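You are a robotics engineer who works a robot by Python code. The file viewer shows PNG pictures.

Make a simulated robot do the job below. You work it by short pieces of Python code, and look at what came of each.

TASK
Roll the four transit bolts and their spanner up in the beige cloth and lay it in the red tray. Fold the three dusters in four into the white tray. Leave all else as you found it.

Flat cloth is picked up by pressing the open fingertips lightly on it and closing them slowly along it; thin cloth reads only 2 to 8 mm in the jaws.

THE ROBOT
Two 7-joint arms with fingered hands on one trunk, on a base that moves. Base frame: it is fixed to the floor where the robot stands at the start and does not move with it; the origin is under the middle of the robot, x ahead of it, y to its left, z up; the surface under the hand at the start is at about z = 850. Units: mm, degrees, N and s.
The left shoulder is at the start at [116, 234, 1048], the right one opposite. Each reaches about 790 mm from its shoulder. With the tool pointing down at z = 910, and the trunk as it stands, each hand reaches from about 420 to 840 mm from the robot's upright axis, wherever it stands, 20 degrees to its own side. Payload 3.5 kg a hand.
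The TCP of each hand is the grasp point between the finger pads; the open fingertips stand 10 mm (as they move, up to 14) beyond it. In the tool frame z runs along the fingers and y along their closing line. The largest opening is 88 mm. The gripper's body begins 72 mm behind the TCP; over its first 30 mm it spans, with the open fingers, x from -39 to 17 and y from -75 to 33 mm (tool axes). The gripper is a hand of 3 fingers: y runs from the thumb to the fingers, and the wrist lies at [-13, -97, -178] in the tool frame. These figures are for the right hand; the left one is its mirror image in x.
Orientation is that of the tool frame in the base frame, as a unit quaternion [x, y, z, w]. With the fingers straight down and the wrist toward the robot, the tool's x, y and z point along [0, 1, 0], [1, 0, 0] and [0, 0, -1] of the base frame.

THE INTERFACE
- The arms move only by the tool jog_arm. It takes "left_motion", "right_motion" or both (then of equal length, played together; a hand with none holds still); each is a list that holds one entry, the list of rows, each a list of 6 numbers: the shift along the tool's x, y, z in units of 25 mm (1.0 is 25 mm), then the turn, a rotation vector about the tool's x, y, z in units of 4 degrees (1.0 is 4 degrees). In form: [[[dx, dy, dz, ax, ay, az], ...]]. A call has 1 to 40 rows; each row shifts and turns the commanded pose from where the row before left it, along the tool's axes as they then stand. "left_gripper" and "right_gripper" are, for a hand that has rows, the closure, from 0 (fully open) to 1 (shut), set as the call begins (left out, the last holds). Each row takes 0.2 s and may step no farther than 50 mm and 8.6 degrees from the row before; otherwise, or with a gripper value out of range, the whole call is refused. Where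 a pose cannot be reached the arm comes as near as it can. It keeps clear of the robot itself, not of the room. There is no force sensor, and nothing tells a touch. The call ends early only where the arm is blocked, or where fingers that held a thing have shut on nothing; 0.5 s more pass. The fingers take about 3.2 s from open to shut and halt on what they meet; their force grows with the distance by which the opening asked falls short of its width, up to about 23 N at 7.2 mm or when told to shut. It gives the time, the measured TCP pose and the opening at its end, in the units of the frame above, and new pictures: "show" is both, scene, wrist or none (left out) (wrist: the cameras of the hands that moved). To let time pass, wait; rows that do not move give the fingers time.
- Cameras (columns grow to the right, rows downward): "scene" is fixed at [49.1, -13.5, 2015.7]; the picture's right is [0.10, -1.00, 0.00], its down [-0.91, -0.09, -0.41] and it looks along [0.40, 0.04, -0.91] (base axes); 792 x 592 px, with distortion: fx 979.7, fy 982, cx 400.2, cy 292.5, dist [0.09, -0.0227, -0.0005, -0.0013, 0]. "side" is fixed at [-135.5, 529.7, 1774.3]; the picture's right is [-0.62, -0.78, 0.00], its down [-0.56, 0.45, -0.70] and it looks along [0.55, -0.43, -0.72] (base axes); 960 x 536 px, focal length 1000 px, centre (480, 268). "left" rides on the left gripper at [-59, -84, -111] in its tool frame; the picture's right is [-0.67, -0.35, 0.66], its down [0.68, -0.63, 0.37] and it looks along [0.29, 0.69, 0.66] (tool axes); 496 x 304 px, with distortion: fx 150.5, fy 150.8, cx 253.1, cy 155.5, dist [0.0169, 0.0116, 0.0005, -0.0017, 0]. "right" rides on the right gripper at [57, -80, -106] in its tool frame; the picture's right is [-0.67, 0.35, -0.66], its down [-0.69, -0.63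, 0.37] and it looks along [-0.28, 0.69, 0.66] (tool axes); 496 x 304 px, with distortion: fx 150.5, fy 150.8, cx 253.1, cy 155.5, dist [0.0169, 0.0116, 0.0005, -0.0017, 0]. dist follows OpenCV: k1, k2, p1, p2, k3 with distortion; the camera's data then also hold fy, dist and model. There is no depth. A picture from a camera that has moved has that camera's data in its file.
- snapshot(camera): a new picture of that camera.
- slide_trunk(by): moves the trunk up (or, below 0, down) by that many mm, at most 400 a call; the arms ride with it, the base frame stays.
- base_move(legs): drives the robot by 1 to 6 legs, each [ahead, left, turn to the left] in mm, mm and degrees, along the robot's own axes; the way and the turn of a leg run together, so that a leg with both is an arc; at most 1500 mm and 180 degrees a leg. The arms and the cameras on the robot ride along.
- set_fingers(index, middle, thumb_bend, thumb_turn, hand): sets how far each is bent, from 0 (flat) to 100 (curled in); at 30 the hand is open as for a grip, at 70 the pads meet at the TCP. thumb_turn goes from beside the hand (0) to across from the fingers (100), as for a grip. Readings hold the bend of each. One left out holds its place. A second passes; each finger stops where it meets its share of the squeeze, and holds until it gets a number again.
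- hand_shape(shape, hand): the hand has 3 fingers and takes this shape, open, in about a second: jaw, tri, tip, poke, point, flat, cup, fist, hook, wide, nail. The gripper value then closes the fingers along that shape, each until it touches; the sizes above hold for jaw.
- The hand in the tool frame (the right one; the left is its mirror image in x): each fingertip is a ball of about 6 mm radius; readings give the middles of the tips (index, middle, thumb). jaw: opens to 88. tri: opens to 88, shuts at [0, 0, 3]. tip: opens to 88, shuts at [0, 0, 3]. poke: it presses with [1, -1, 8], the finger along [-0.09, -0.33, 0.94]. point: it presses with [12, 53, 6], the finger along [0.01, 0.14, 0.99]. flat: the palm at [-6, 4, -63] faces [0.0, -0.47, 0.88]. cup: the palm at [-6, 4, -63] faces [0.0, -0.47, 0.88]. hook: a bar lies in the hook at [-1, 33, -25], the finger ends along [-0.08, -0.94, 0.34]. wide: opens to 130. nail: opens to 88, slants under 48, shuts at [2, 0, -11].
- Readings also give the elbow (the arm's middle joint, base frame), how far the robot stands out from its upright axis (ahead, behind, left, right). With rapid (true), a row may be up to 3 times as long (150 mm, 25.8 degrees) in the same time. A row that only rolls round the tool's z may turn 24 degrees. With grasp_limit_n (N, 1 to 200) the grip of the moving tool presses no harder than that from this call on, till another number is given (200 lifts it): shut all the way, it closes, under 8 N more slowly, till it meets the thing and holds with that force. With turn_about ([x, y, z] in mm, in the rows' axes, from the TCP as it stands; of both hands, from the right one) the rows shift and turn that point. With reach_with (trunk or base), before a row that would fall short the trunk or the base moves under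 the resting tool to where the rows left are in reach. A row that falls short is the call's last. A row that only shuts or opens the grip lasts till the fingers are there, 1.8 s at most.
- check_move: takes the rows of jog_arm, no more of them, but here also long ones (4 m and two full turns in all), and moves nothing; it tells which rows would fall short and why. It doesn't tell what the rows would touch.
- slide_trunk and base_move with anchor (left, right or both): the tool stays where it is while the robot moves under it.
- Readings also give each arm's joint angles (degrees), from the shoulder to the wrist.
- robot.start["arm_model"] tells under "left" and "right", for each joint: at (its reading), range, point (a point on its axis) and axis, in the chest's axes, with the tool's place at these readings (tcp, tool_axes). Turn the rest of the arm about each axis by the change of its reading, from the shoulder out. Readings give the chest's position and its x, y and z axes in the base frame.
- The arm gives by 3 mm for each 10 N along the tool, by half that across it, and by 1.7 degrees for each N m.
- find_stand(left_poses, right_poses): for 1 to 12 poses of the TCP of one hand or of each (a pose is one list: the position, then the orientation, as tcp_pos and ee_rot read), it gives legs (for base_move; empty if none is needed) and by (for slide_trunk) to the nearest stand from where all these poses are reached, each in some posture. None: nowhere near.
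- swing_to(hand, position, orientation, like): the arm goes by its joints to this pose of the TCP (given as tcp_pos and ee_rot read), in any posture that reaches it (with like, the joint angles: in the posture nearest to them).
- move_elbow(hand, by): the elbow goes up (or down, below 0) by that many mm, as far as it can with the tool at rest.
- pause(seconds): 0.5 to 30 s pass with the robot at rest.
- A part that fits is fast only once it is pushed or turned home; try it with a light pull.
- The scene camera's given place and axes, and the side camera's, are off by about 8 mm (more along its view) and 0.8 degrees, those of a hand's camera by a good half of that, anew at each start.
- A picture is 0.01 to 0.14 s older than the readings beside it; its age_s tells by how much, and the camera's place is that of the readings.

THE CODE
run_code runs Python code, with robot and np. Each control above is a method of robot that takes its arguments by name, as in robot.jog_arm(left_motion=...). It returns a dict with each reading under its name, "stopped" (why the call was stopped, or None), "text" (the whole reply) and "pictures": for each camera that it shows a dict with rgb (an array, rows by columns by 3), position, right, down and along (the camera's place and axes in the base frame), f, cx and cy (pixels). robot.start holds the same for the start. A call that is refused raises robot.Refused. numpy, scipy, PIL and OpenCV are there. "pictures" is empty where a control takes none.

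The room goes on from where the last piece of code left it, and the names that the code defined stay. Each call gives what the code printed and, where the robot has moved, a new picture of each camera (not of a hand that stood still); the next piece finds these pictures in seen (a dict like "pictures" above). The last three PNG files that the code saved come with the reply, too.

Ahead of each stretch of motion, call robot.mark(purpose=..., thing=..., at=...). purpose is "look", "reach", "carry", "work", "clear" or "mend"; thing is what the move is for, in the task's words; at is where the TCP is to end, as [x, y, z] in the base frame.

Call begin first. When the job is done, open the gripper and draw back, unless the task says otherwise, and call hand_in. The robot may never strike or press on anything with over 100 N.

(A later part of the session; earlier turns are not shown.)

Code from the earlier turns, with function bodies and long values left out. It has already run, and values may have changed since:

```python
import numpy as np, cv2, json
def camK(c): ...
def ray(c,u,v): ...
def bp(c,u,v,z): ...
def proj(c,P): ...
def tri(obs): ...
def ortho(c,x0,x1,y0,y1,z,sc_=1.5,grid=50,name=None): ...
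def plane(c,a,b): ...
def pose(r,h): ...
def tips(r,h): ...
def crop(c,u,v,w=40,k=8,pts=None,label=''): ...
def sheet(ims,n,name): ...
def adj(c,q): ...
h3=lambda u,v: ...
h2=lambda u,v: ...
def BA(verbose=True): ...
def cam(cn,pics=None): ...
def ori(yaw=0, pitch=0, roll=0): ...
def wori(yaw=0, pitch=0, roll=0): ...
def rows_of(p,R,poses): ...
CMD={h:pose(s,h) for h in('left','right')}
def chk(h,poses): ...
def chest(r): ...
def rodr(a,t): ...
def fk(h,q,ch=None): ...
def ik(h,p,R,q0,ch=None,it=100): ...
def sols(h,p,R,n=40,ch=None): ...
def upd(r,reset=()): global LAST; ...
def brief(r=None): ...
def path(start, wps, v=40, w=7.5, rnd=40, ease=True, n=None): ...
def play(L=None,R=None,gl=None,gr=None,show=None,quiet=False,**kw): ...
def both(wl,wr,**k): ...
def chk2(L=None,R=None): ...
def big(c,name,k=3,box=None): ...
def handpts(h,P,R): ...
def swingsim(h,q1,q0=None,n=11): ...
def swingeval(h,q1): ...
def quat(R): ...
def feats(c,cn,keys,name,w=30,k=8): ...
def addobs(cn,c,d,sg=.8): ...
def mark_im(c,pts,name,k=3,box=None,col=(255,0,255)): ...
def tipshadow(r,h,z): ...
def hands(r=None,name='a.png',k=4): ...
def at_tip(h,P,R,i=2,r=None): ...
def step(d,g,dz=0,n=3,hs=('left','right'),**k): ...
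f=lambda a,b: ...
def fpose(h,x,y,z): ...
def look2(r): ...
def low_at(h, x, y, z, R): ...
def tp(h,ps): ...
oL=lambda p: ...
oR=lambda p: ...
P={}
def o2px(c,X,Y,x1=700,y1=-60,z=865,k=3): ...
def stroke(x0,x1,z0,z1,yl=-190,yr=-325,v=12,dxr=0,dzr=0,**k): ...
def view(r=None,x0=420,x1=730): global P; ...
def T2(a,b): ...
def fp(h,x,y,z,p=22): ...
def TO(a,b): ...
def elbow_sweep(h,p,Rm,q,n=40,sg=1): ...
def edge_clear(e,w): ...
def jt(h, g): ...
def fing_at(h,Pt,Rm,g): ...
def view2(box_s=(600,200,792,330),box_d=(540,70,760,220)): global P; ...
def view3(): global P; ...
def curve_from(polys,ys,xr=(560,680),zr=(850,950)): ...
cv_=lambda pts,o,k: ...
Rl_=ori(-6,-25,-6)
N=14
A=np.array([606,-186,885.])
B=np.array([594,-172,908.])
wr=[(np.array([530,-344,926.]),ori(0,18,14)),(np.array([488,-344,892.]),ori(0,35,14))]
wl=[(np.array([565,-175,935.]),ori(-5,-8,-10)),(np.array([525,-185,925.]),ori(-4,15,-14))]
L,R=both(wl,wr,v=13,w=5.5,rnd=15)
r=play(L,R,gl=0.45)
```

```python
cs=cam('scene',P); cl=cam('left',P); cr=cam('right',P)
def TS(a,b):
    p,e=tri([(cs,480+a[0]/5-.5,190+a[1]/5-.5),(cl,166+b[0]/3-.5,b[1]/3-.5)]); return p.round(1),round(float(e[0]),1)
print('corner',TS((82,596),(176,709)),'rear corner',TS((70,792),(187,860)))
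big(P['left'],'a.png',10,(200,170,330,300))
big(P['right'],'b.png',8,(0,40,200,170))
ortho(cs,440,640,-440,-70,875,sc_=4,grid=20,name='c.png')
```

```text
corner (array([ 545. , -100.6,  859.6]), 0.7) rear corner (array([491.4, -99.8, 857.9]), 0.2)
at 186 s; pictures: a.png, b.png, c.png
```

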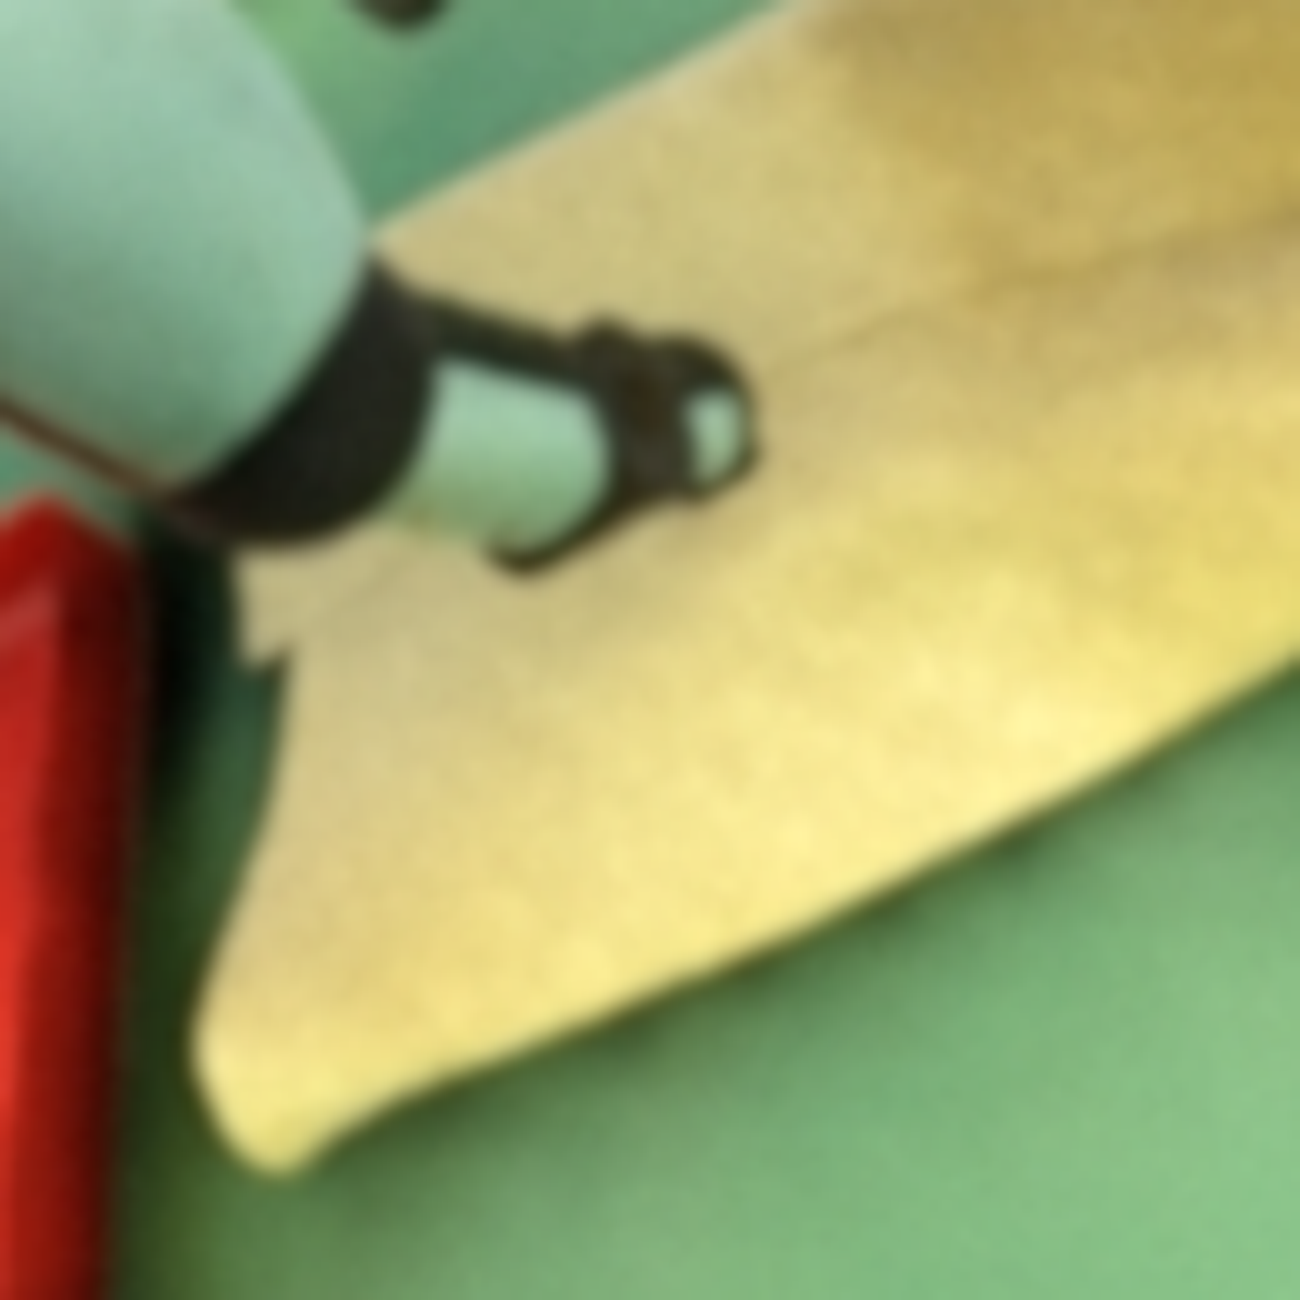

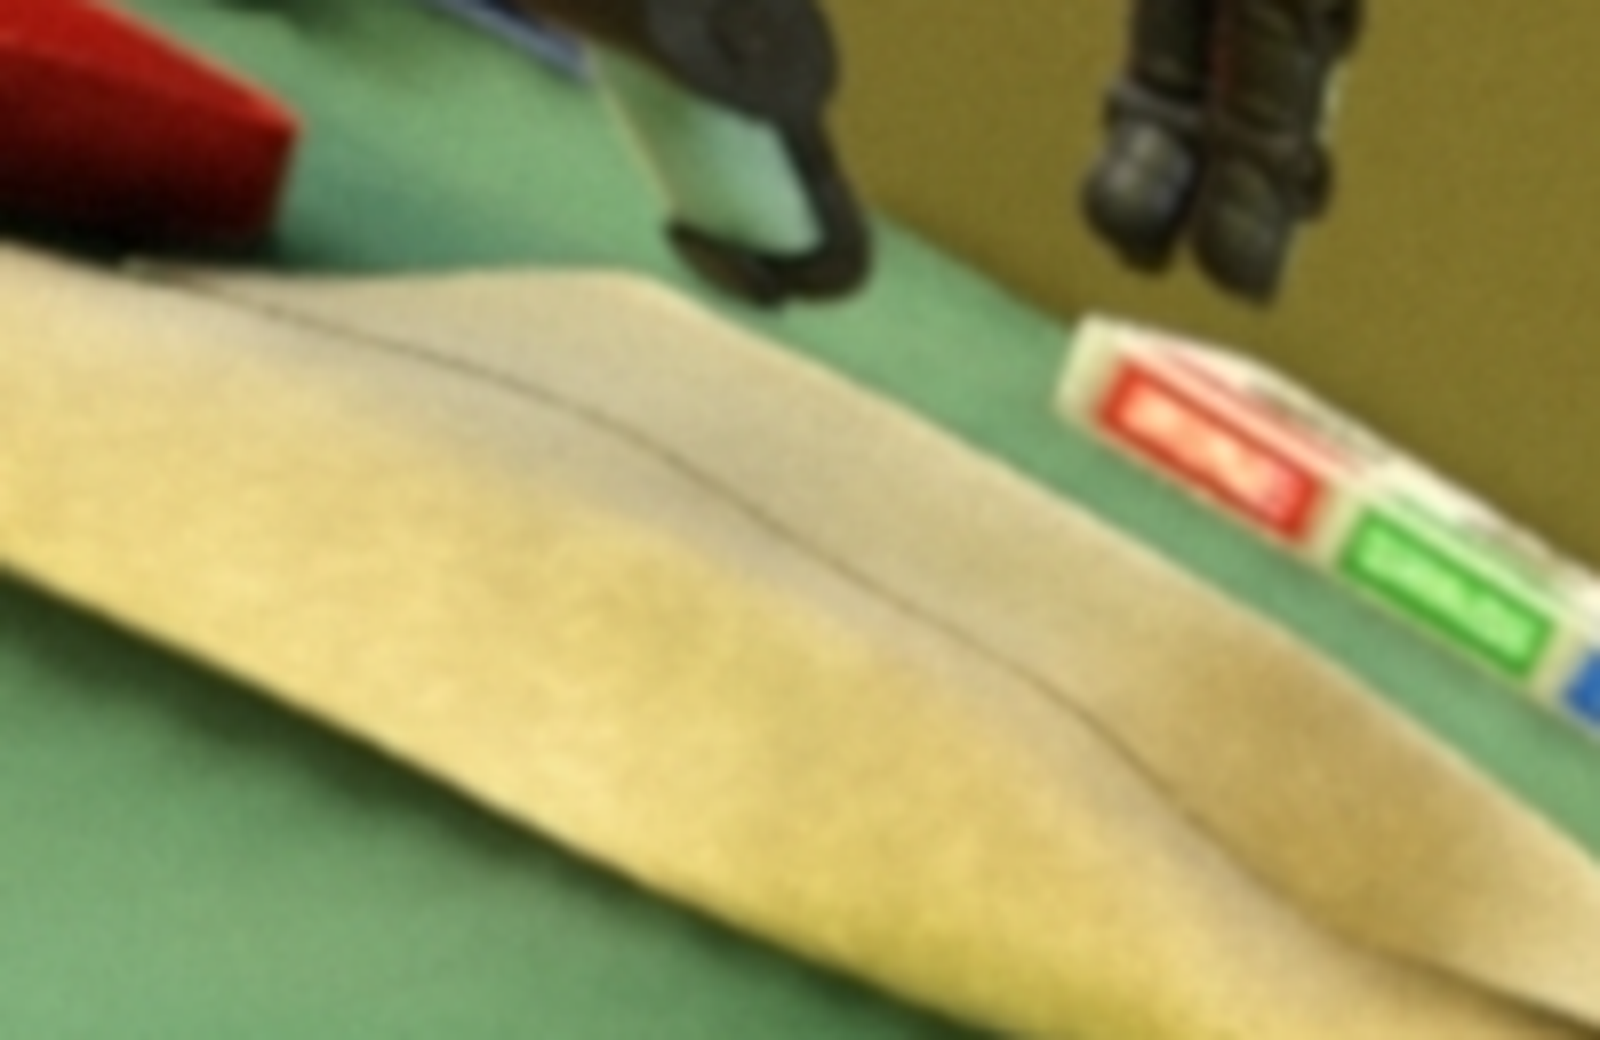

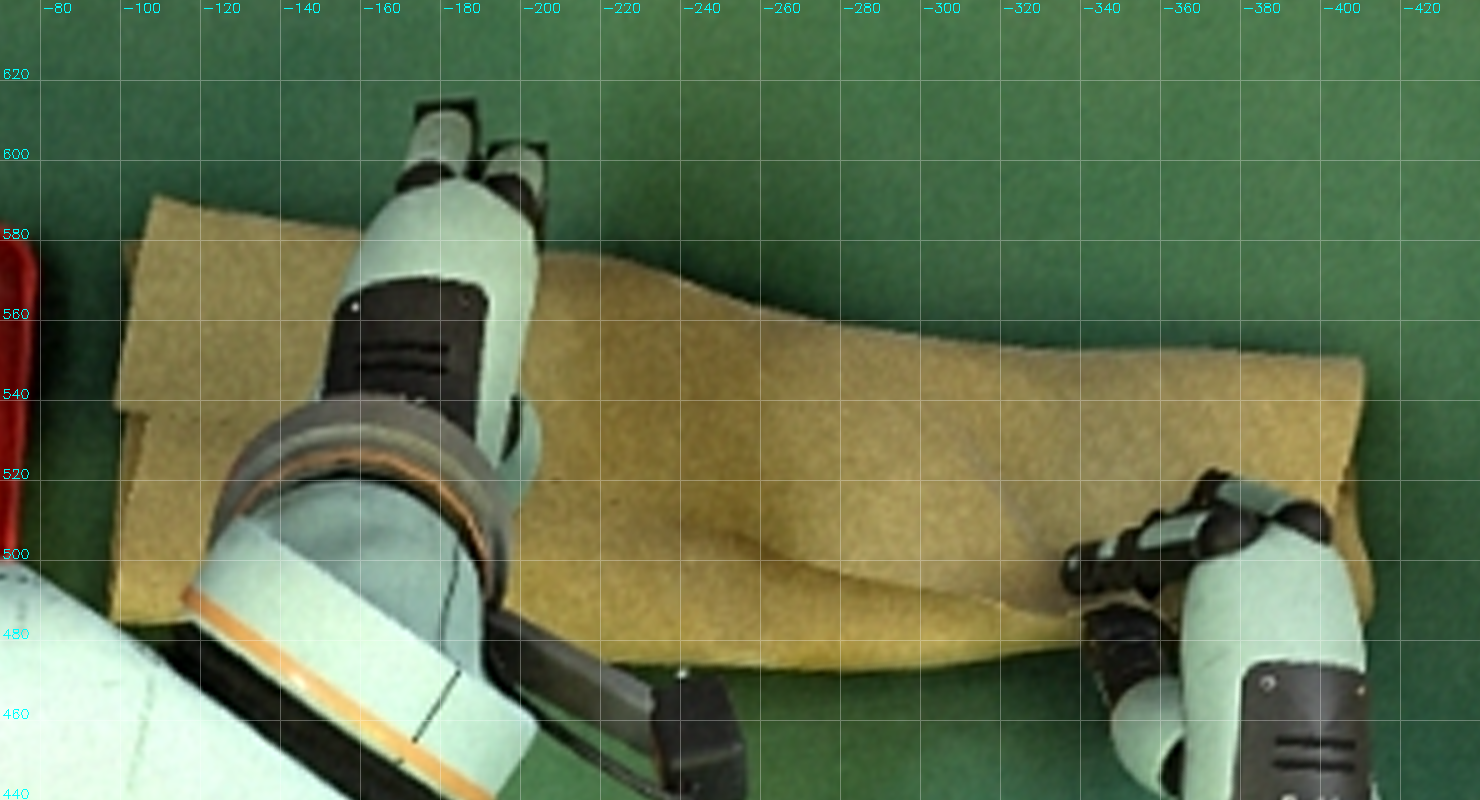

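```python
R=path(CMD['right'],[(np.array([481,-344,884.]),ori(0,35,14))],v=6)
r=play(None,R,quiet=True)
robot.mark(purpose='reach',thing='beige roll',at=[520,-245,866])
p,Rm=CMD['right']
r=play(None,[(p+[-2,0,1],Rm),(p+[-6,0,2],Rm),(p+[-14,0,6],Rm)],gr=0.72)
print(tips(r,'right').round(1).tolist())
oL=lambda p:ori(-3,p,-6); oR=lambda p:ori(-1,p,6)
wl=[fing_at('left',[590,-165,925],oL(-8),0),fing_at('left',[602,-160,885],oL(-20),0),fing_at('left',[602,-160,861],oL(-20),0)]
wr=[(np.array([475,-340,925.]),ori(0,22,10)),(np.array([515,-332,918.]),oR(2))]
L,R=both(wl,wr,v=18,w=6,rnd=15)
print(chk2(L,R),len(L))
r=play(L,R,gl=0,gr=0)
for h in('left','right'): print(h,tips(r,h).round(1).tolist())
view3()
```

```text
t 187.7 stopped None base [-15.8, -239.5, 0.1] chest [43.7, -240.5, 1043.0]
  left [ 524.3 -185.5  925.6] err [-0.7 -0.5  0.6] 0.3 w 47.3 q [103, 62, -76, 129, 68, -88, 129] el [352.0, 157.0, 1095.0]
  right [ 489.  -342.9  892.2] err [22.   1.1  2.2] 0.2 w 23.7 q [111, 60, -107, 144, 47, -116, 173] el [357.0, -624.0, 1116.0]
[[507.3, -339.8, 902.2], [506.7, -353.9, 897.7], [473.4, -339.3, 878.1]]
every row is in reach 9
t 190.2 stopped None base [-15.8, -239.5, 0.1] chest [44.4, -240.5, 1042.7]
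  left [ 556.3 -157.3  881.7] err [-0.   0.1  0.1] 0.3 w 87.6 q [105, 54, -78, 96, 111, -87, 90] el [372.0, 123.0, 1094.0]
  right [ 537.2 -330.7  920. ] err [22.2  1.3  2. ] 0.2 w 81.1 q [123, 63, -97, 119, 87, -76, 117] el [338.0, -623.0, 1170.0]
left [[600.5, -166.6, 864.3], [602.0, -152.0, 859.8], [509.8, -151.8, 897.6]]
right [[586.3, -327.0, 920.2], [587.6, -339.9, 917.3], [487.9, -329.6, 917.2]]
at 191 s; pictures: scene, right, left, side, a.png, b.png, c.png
```

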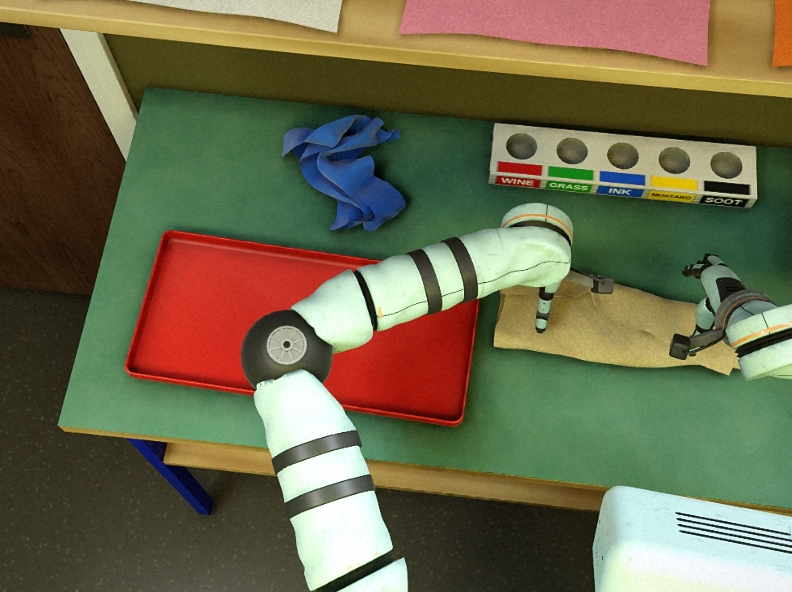

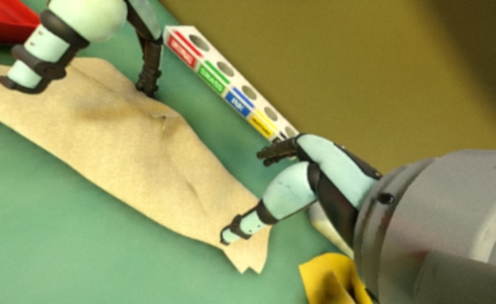

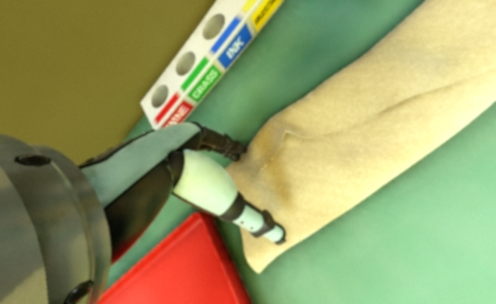

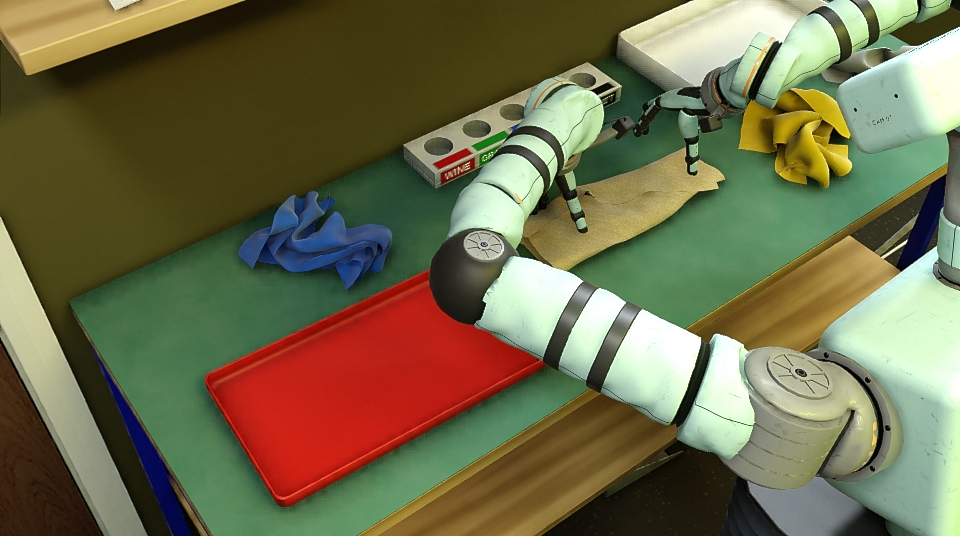

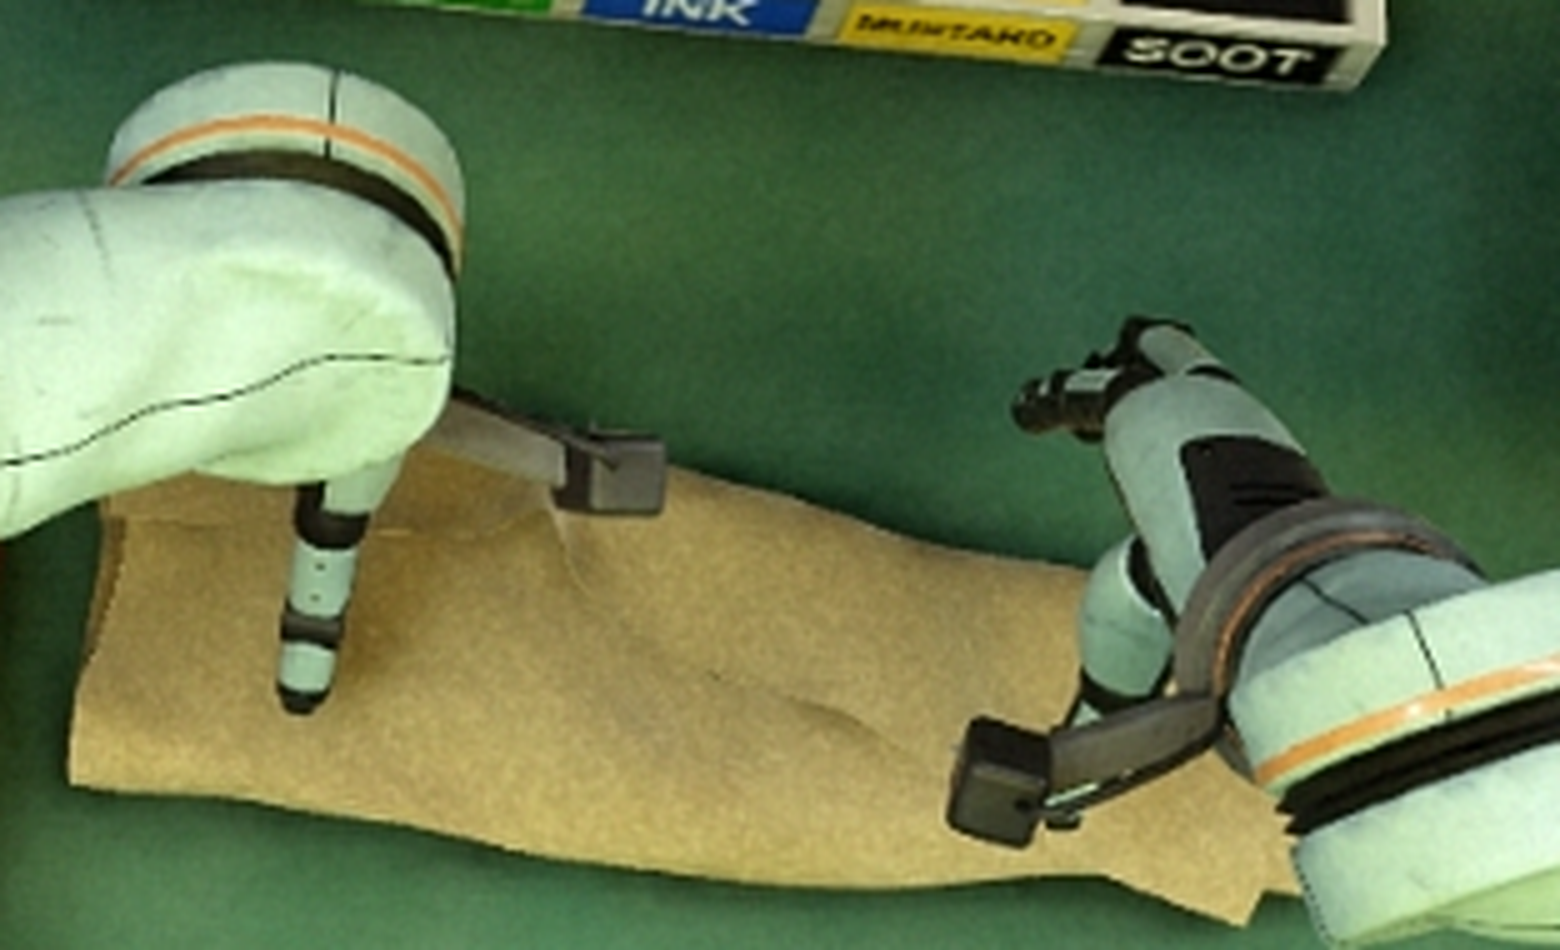

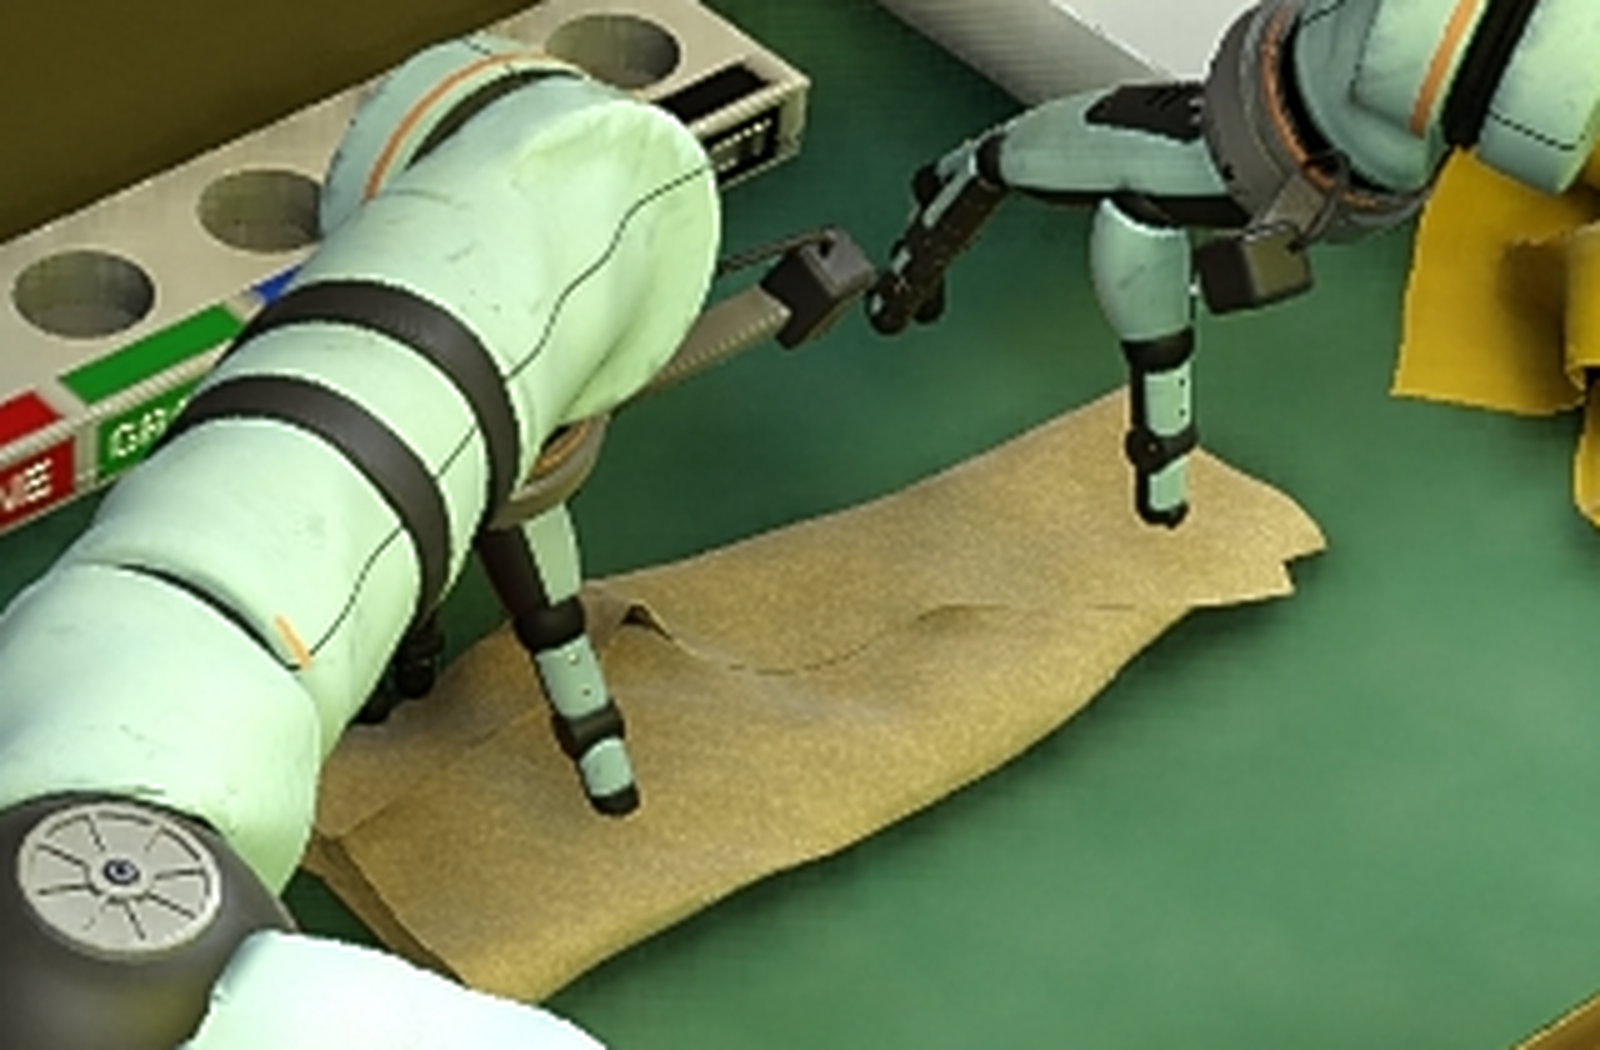

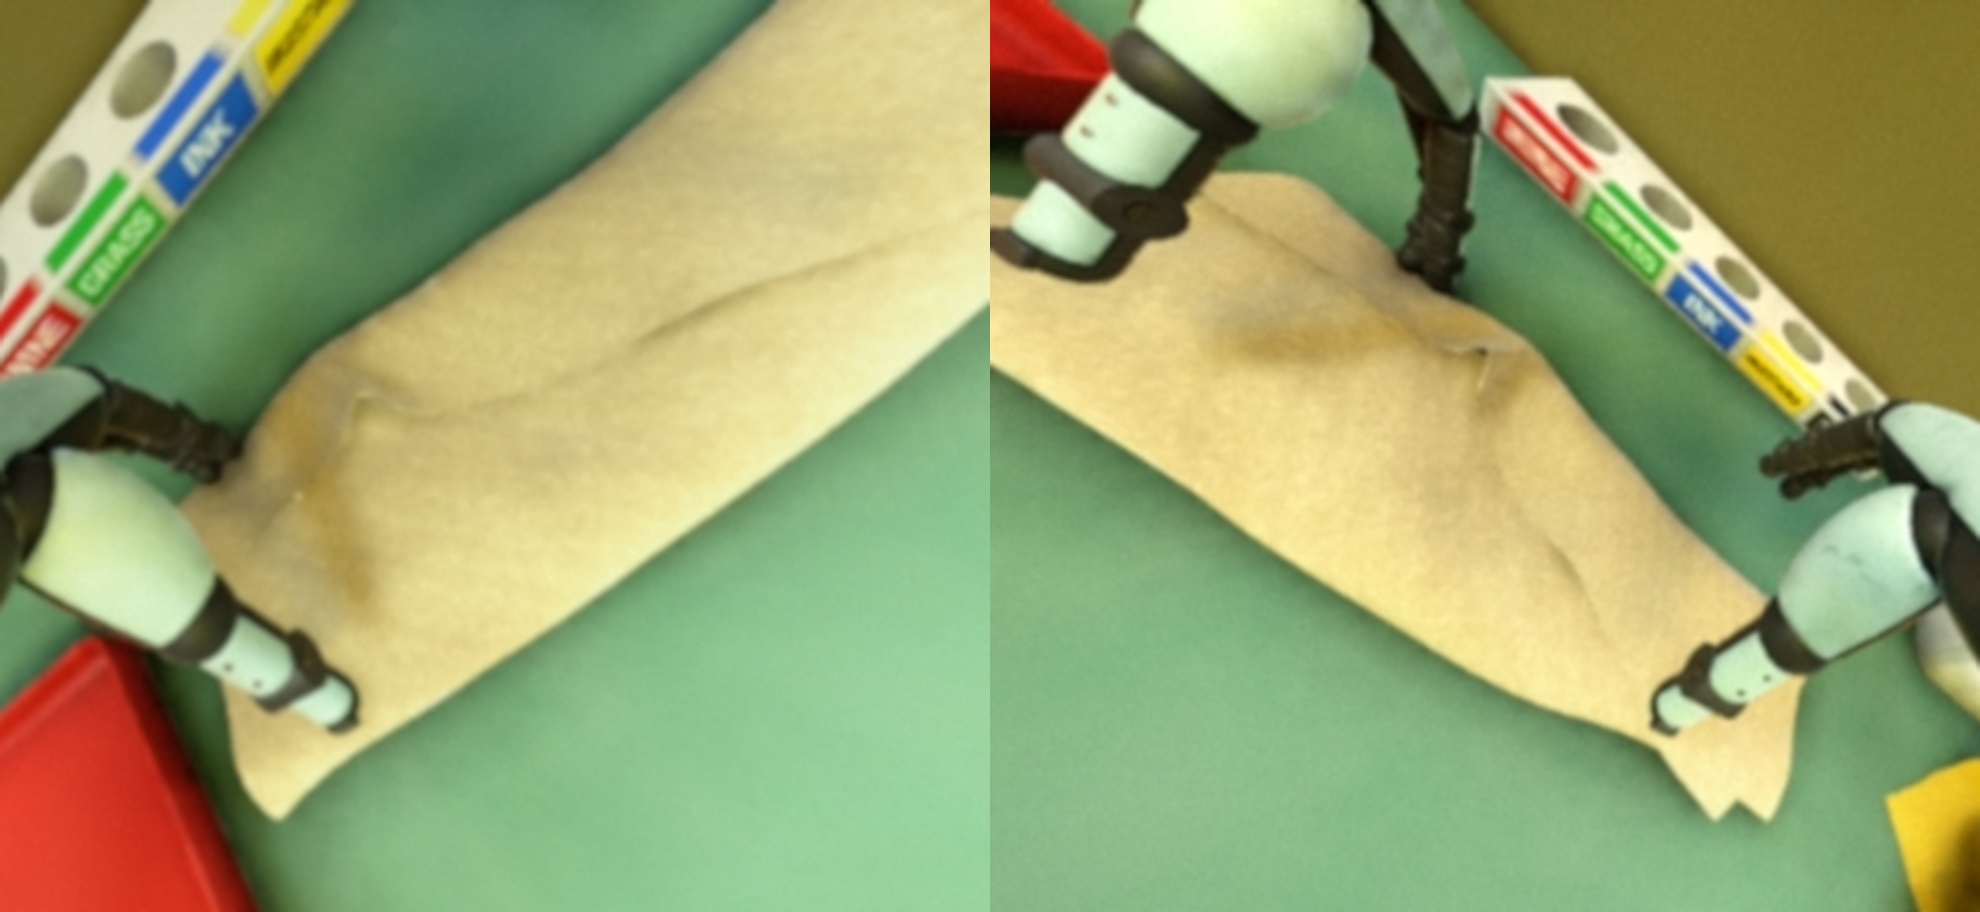

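```python
_play=play
def play(L=None,R=None,gl=None,gr=None,show=None,quiet=False,**kw):
    r=_play(L,R,gl,gr,show,quiet,**kw)
    if 'short' in r['text']:
        print('SHORT:',[l for l in r['text'].split('\n') if 'short' in l])
        for h,ps in(('left',L),('right',R)):
            if ps and np.linalg.norm(pose(r,h)[0]-CMD[h][0])>2: CMD[h]=pose(r,h)
        raise RuntimeError('short')
    return r
CMD['right']=(CMD['right'][0]+np.array([22,1.2,2.]),CMD['right'][1])
robot.mark(purpose='reach',thing='beige roll',at=[520,-245,866])
wl=[fing_at('left',[590,-160,861],oL(-18),0),fing_at('left',[576,-160,862],oL(-13),0),fing_at('left',[571,-160,862],oL(-1),0)]
wr=[fing_at('right',[588,-333,885],oR(-12),0),fing_at('right',[584,-333,862],oR(-17),0),fing_at('right',[571,-333,862],oR(-12),0),fing_at('right',[568,-333,862],oR(-1),0)]
L,R=both(wl,wr,v=14,w=5,rnd=6)
print(chk2(L,R),len(L))
r=play(L,R)
for h in('left','right'): print(h,tips(r,h).round(1).tolist())
view3()
```

```text
every row is in reach 9
t 193.3 stopped None base [-15.8, -239.5, 0.1] chest [43.8, -240.4, 1043.3]
  left [ 520.6 -159.1  867.1] err [-0.5 -0.2  0.4] 0.1 w 87.9 q [102, 60, -80, 120, 82, -85, 114] el [356.0, 153.0, 1089.0]
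  right [ 518.3 -330.6  867.1] err [0.2 0.  0.4] 0.2 w 81.1 q [118, 61, -100, 122, 81, -74, 122] el [349.0, -619.0, 1151.0]
left [[568.3, -166.8, 865.2], [570.7, -152.7, 862.8], [471.3, -155.3, 867.0]]
right [[568.4, -325.8, 864.7], [568.4, -339.8, 861.9], [468.9, -329.5, 866.8]]
at 194 s; pictures: scene, right, left, side, a.png, b.png, c.png
```

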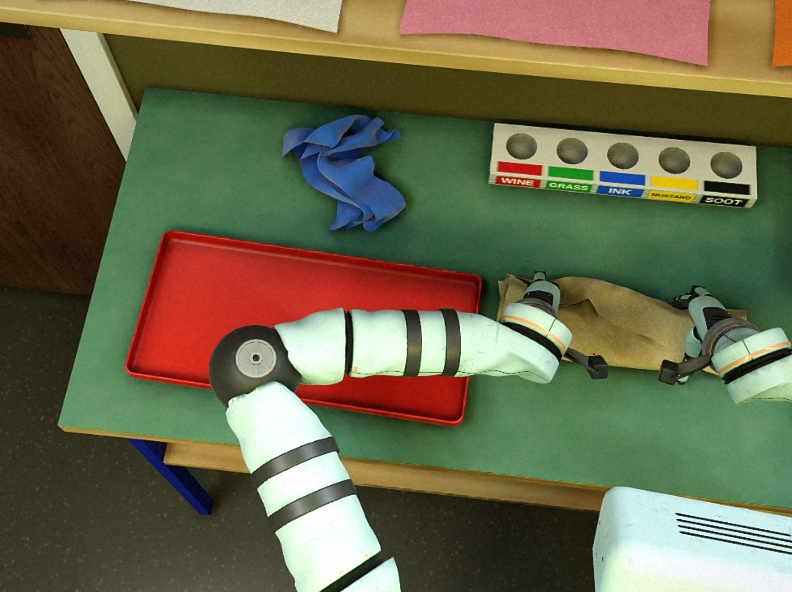

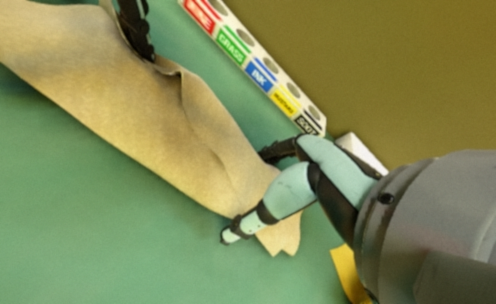

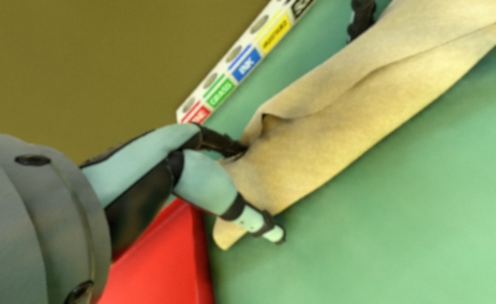

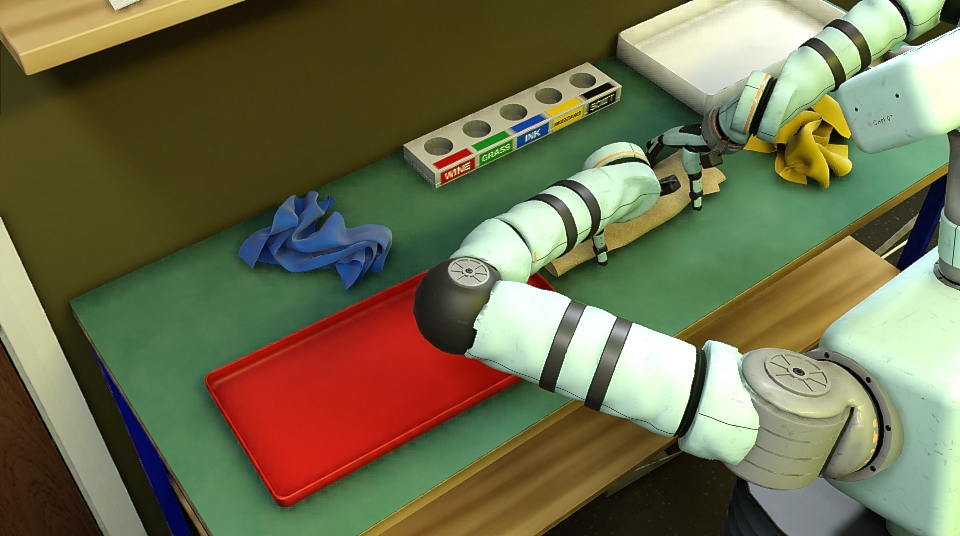

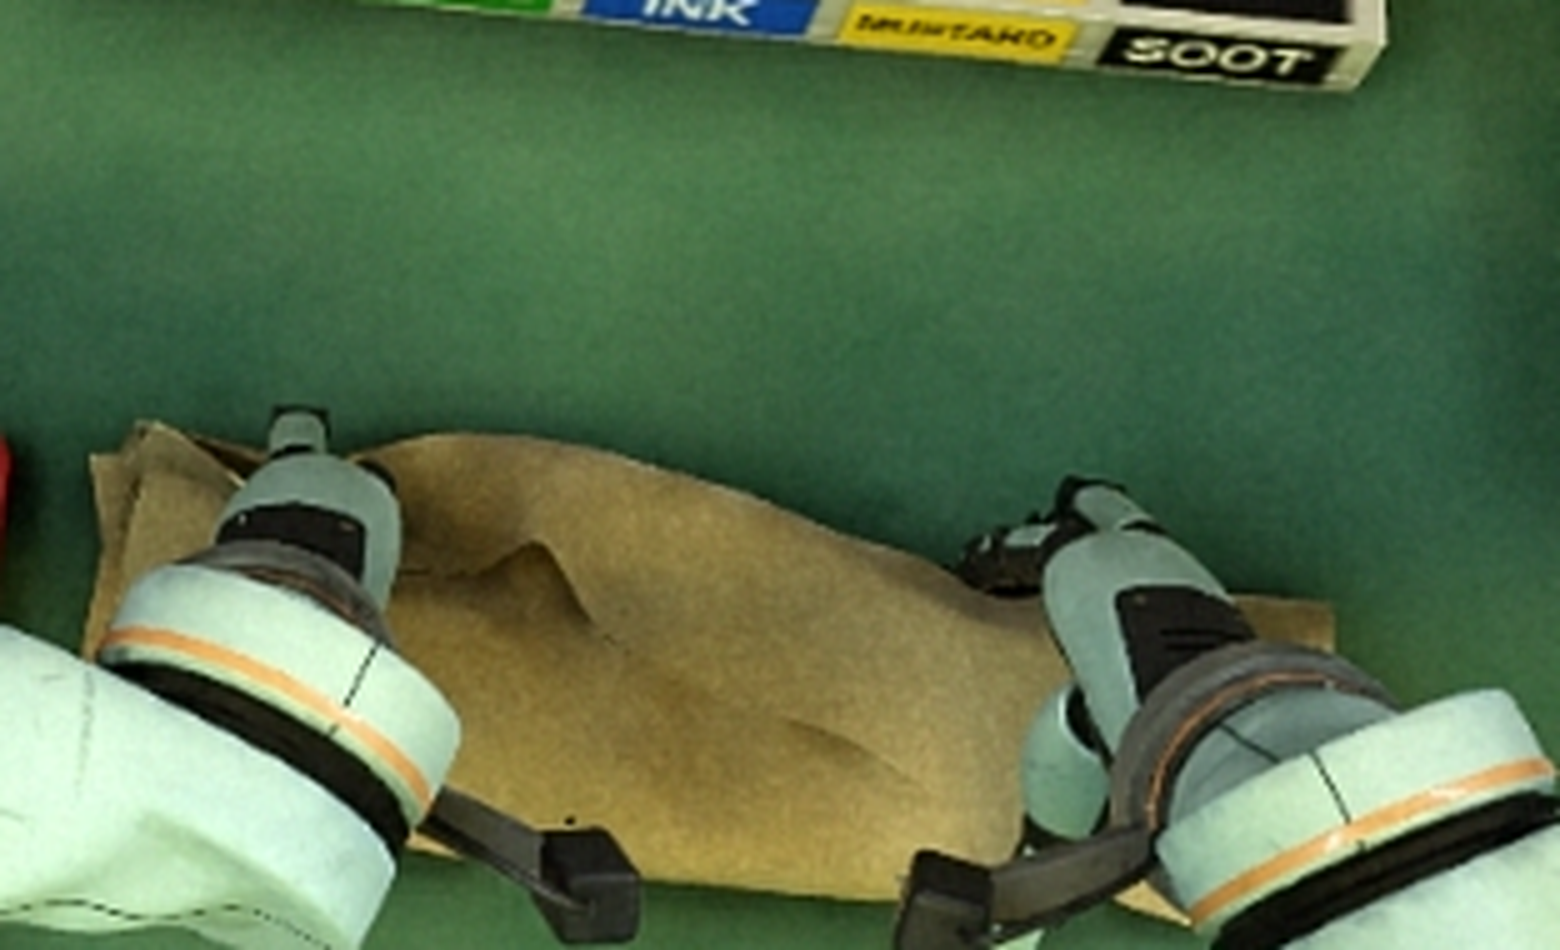

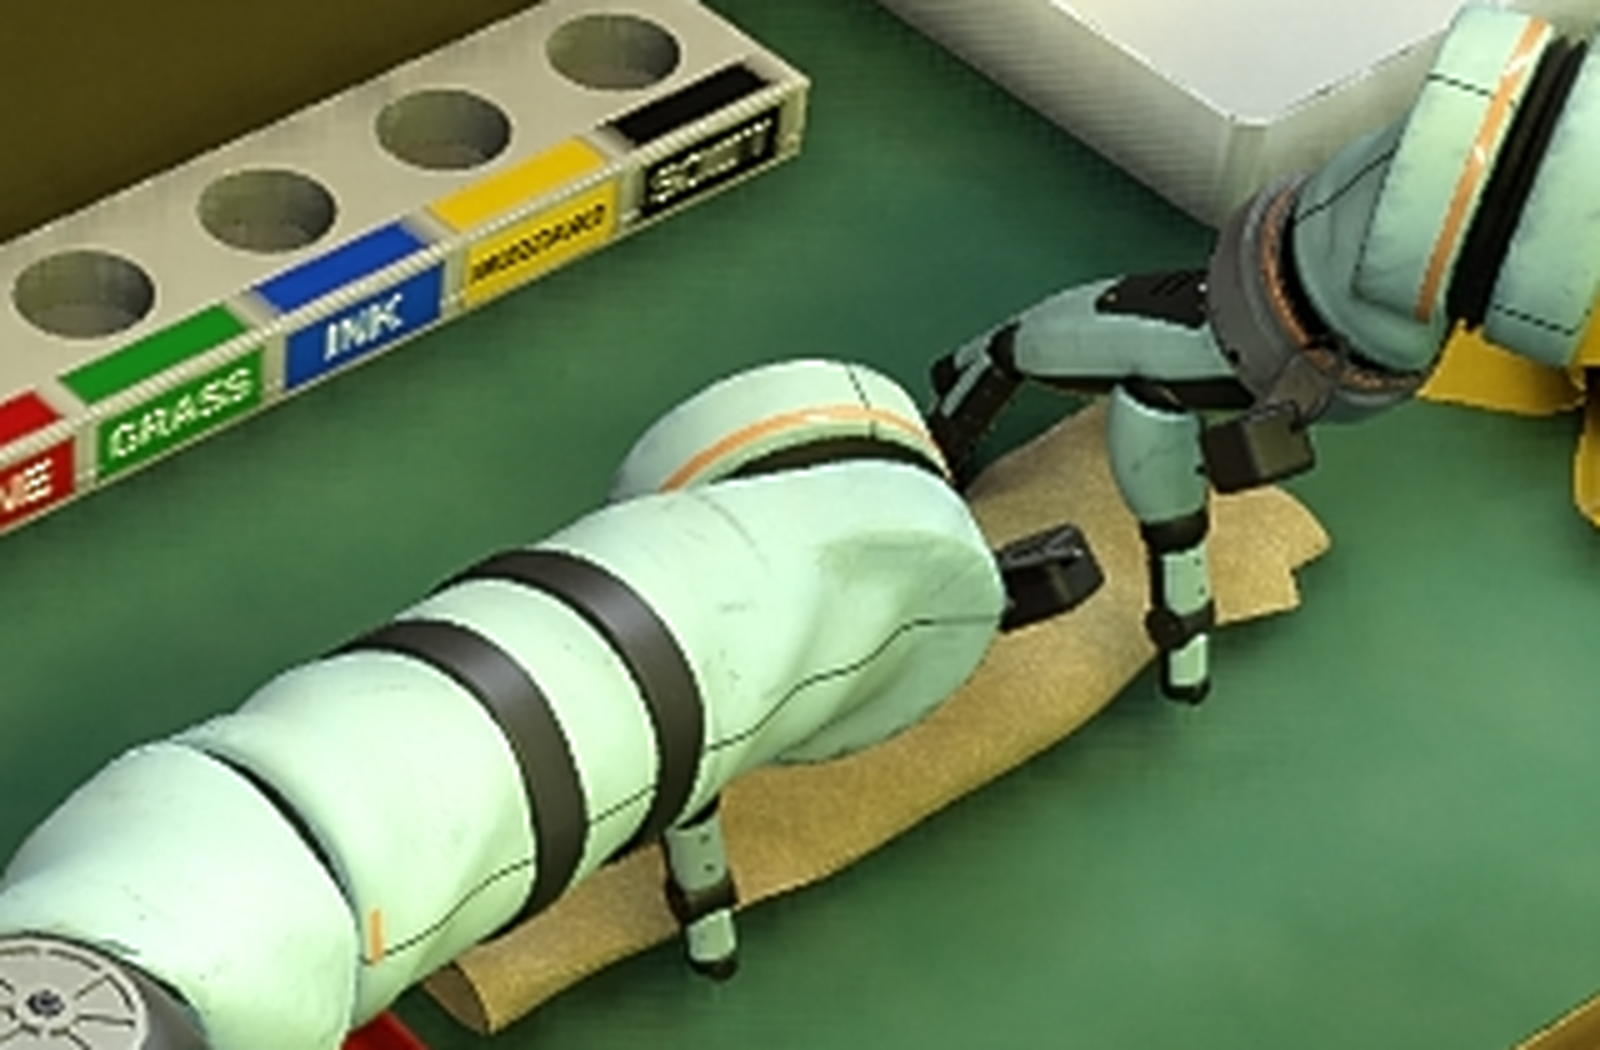

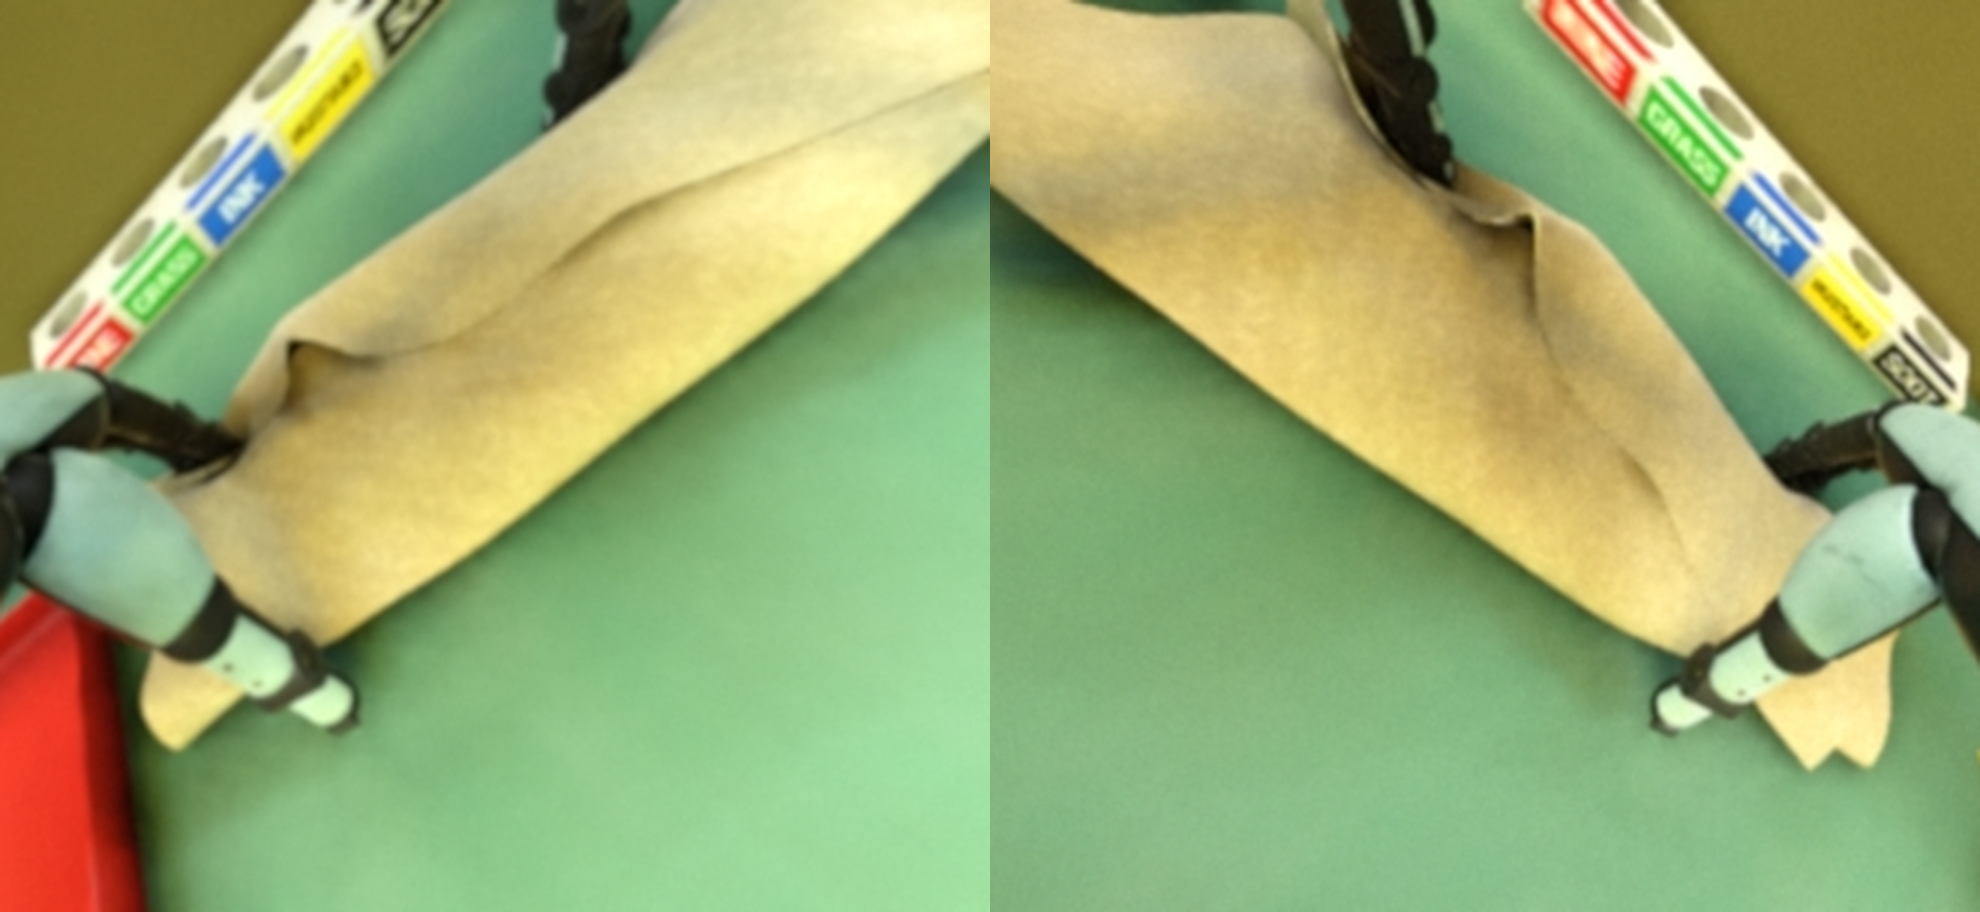

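```python
cs=cam('scene',P); cl=cam('left',P); cr=cam('right',P)
def T3(a=None,b=None,c=None):
    o=[]
    if a: o.append((cs,480+a[0]/5-.5,190+a[1]/5-.5))
    if b: o.append((cl,166+b[0]/3-.5,b[1]/3-.5))
    if c: o.append((cr,(c[0]-990)/3-.5,c[1]/3-.5))
    p,e=tri(o); return p.round(1),np.round(e,1)
print('apex',T3((540,540),(293,342),(1533,214)))
print('lfoot',T3((480,572),(290,385),(1495,222)))
print('rfoot',T3((592,622),(372,357),(1536,300)))
print('wave2',T3((835,735),(625,210),(1645,475)))
r=step(2,0.8,dz=-1.5,n=8,hs=('right',),grasp_limit_n=12)
view3()
big(P['right'],'b.png',8,(70,0,250,130))
```

```text
apex (array([ 555.7, -211.1,  890.7]), array([0.4, 0.6, 0.5]))
lfoot (array([ 553.1, -200.5,  879.3]), array([2.9, 1.8, 1.2]))
rfoot (array([ 541. , -226.2,  876.8]), array([0.2, 0.5, 0.5]))
wave2 (array([ 512.8, -285.2,  881.7]), array([1.1, 0.5, 1.2]))
t 198.6 stopped None base [-15.8, -239.5, 0.1] chest [43.2, -240.4, 1043.4]
  left [ 520.4 -159.2  867.2] err [-0.7 -0.3  0.5] 0.2 w 87.9 q [102, 60, -80, 120, 82, -85, 114] el [356.0, 153.0, 1089.0]
  right [ 519.8 -330.6  867.1] err [-0.3  0.   1.9] 0.2 w 41.1 q [118, 61, -100, 121, 81, -74, 122] el [349.0, -619.0, 1150.0]
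right [[545.2, -325.9, 864.1], [547.2, -341.0, 862.5], [492.0, -331.2, 865.6]]
at 199 s; pictures: scene, right, side, a.png, c.png, b.png
```

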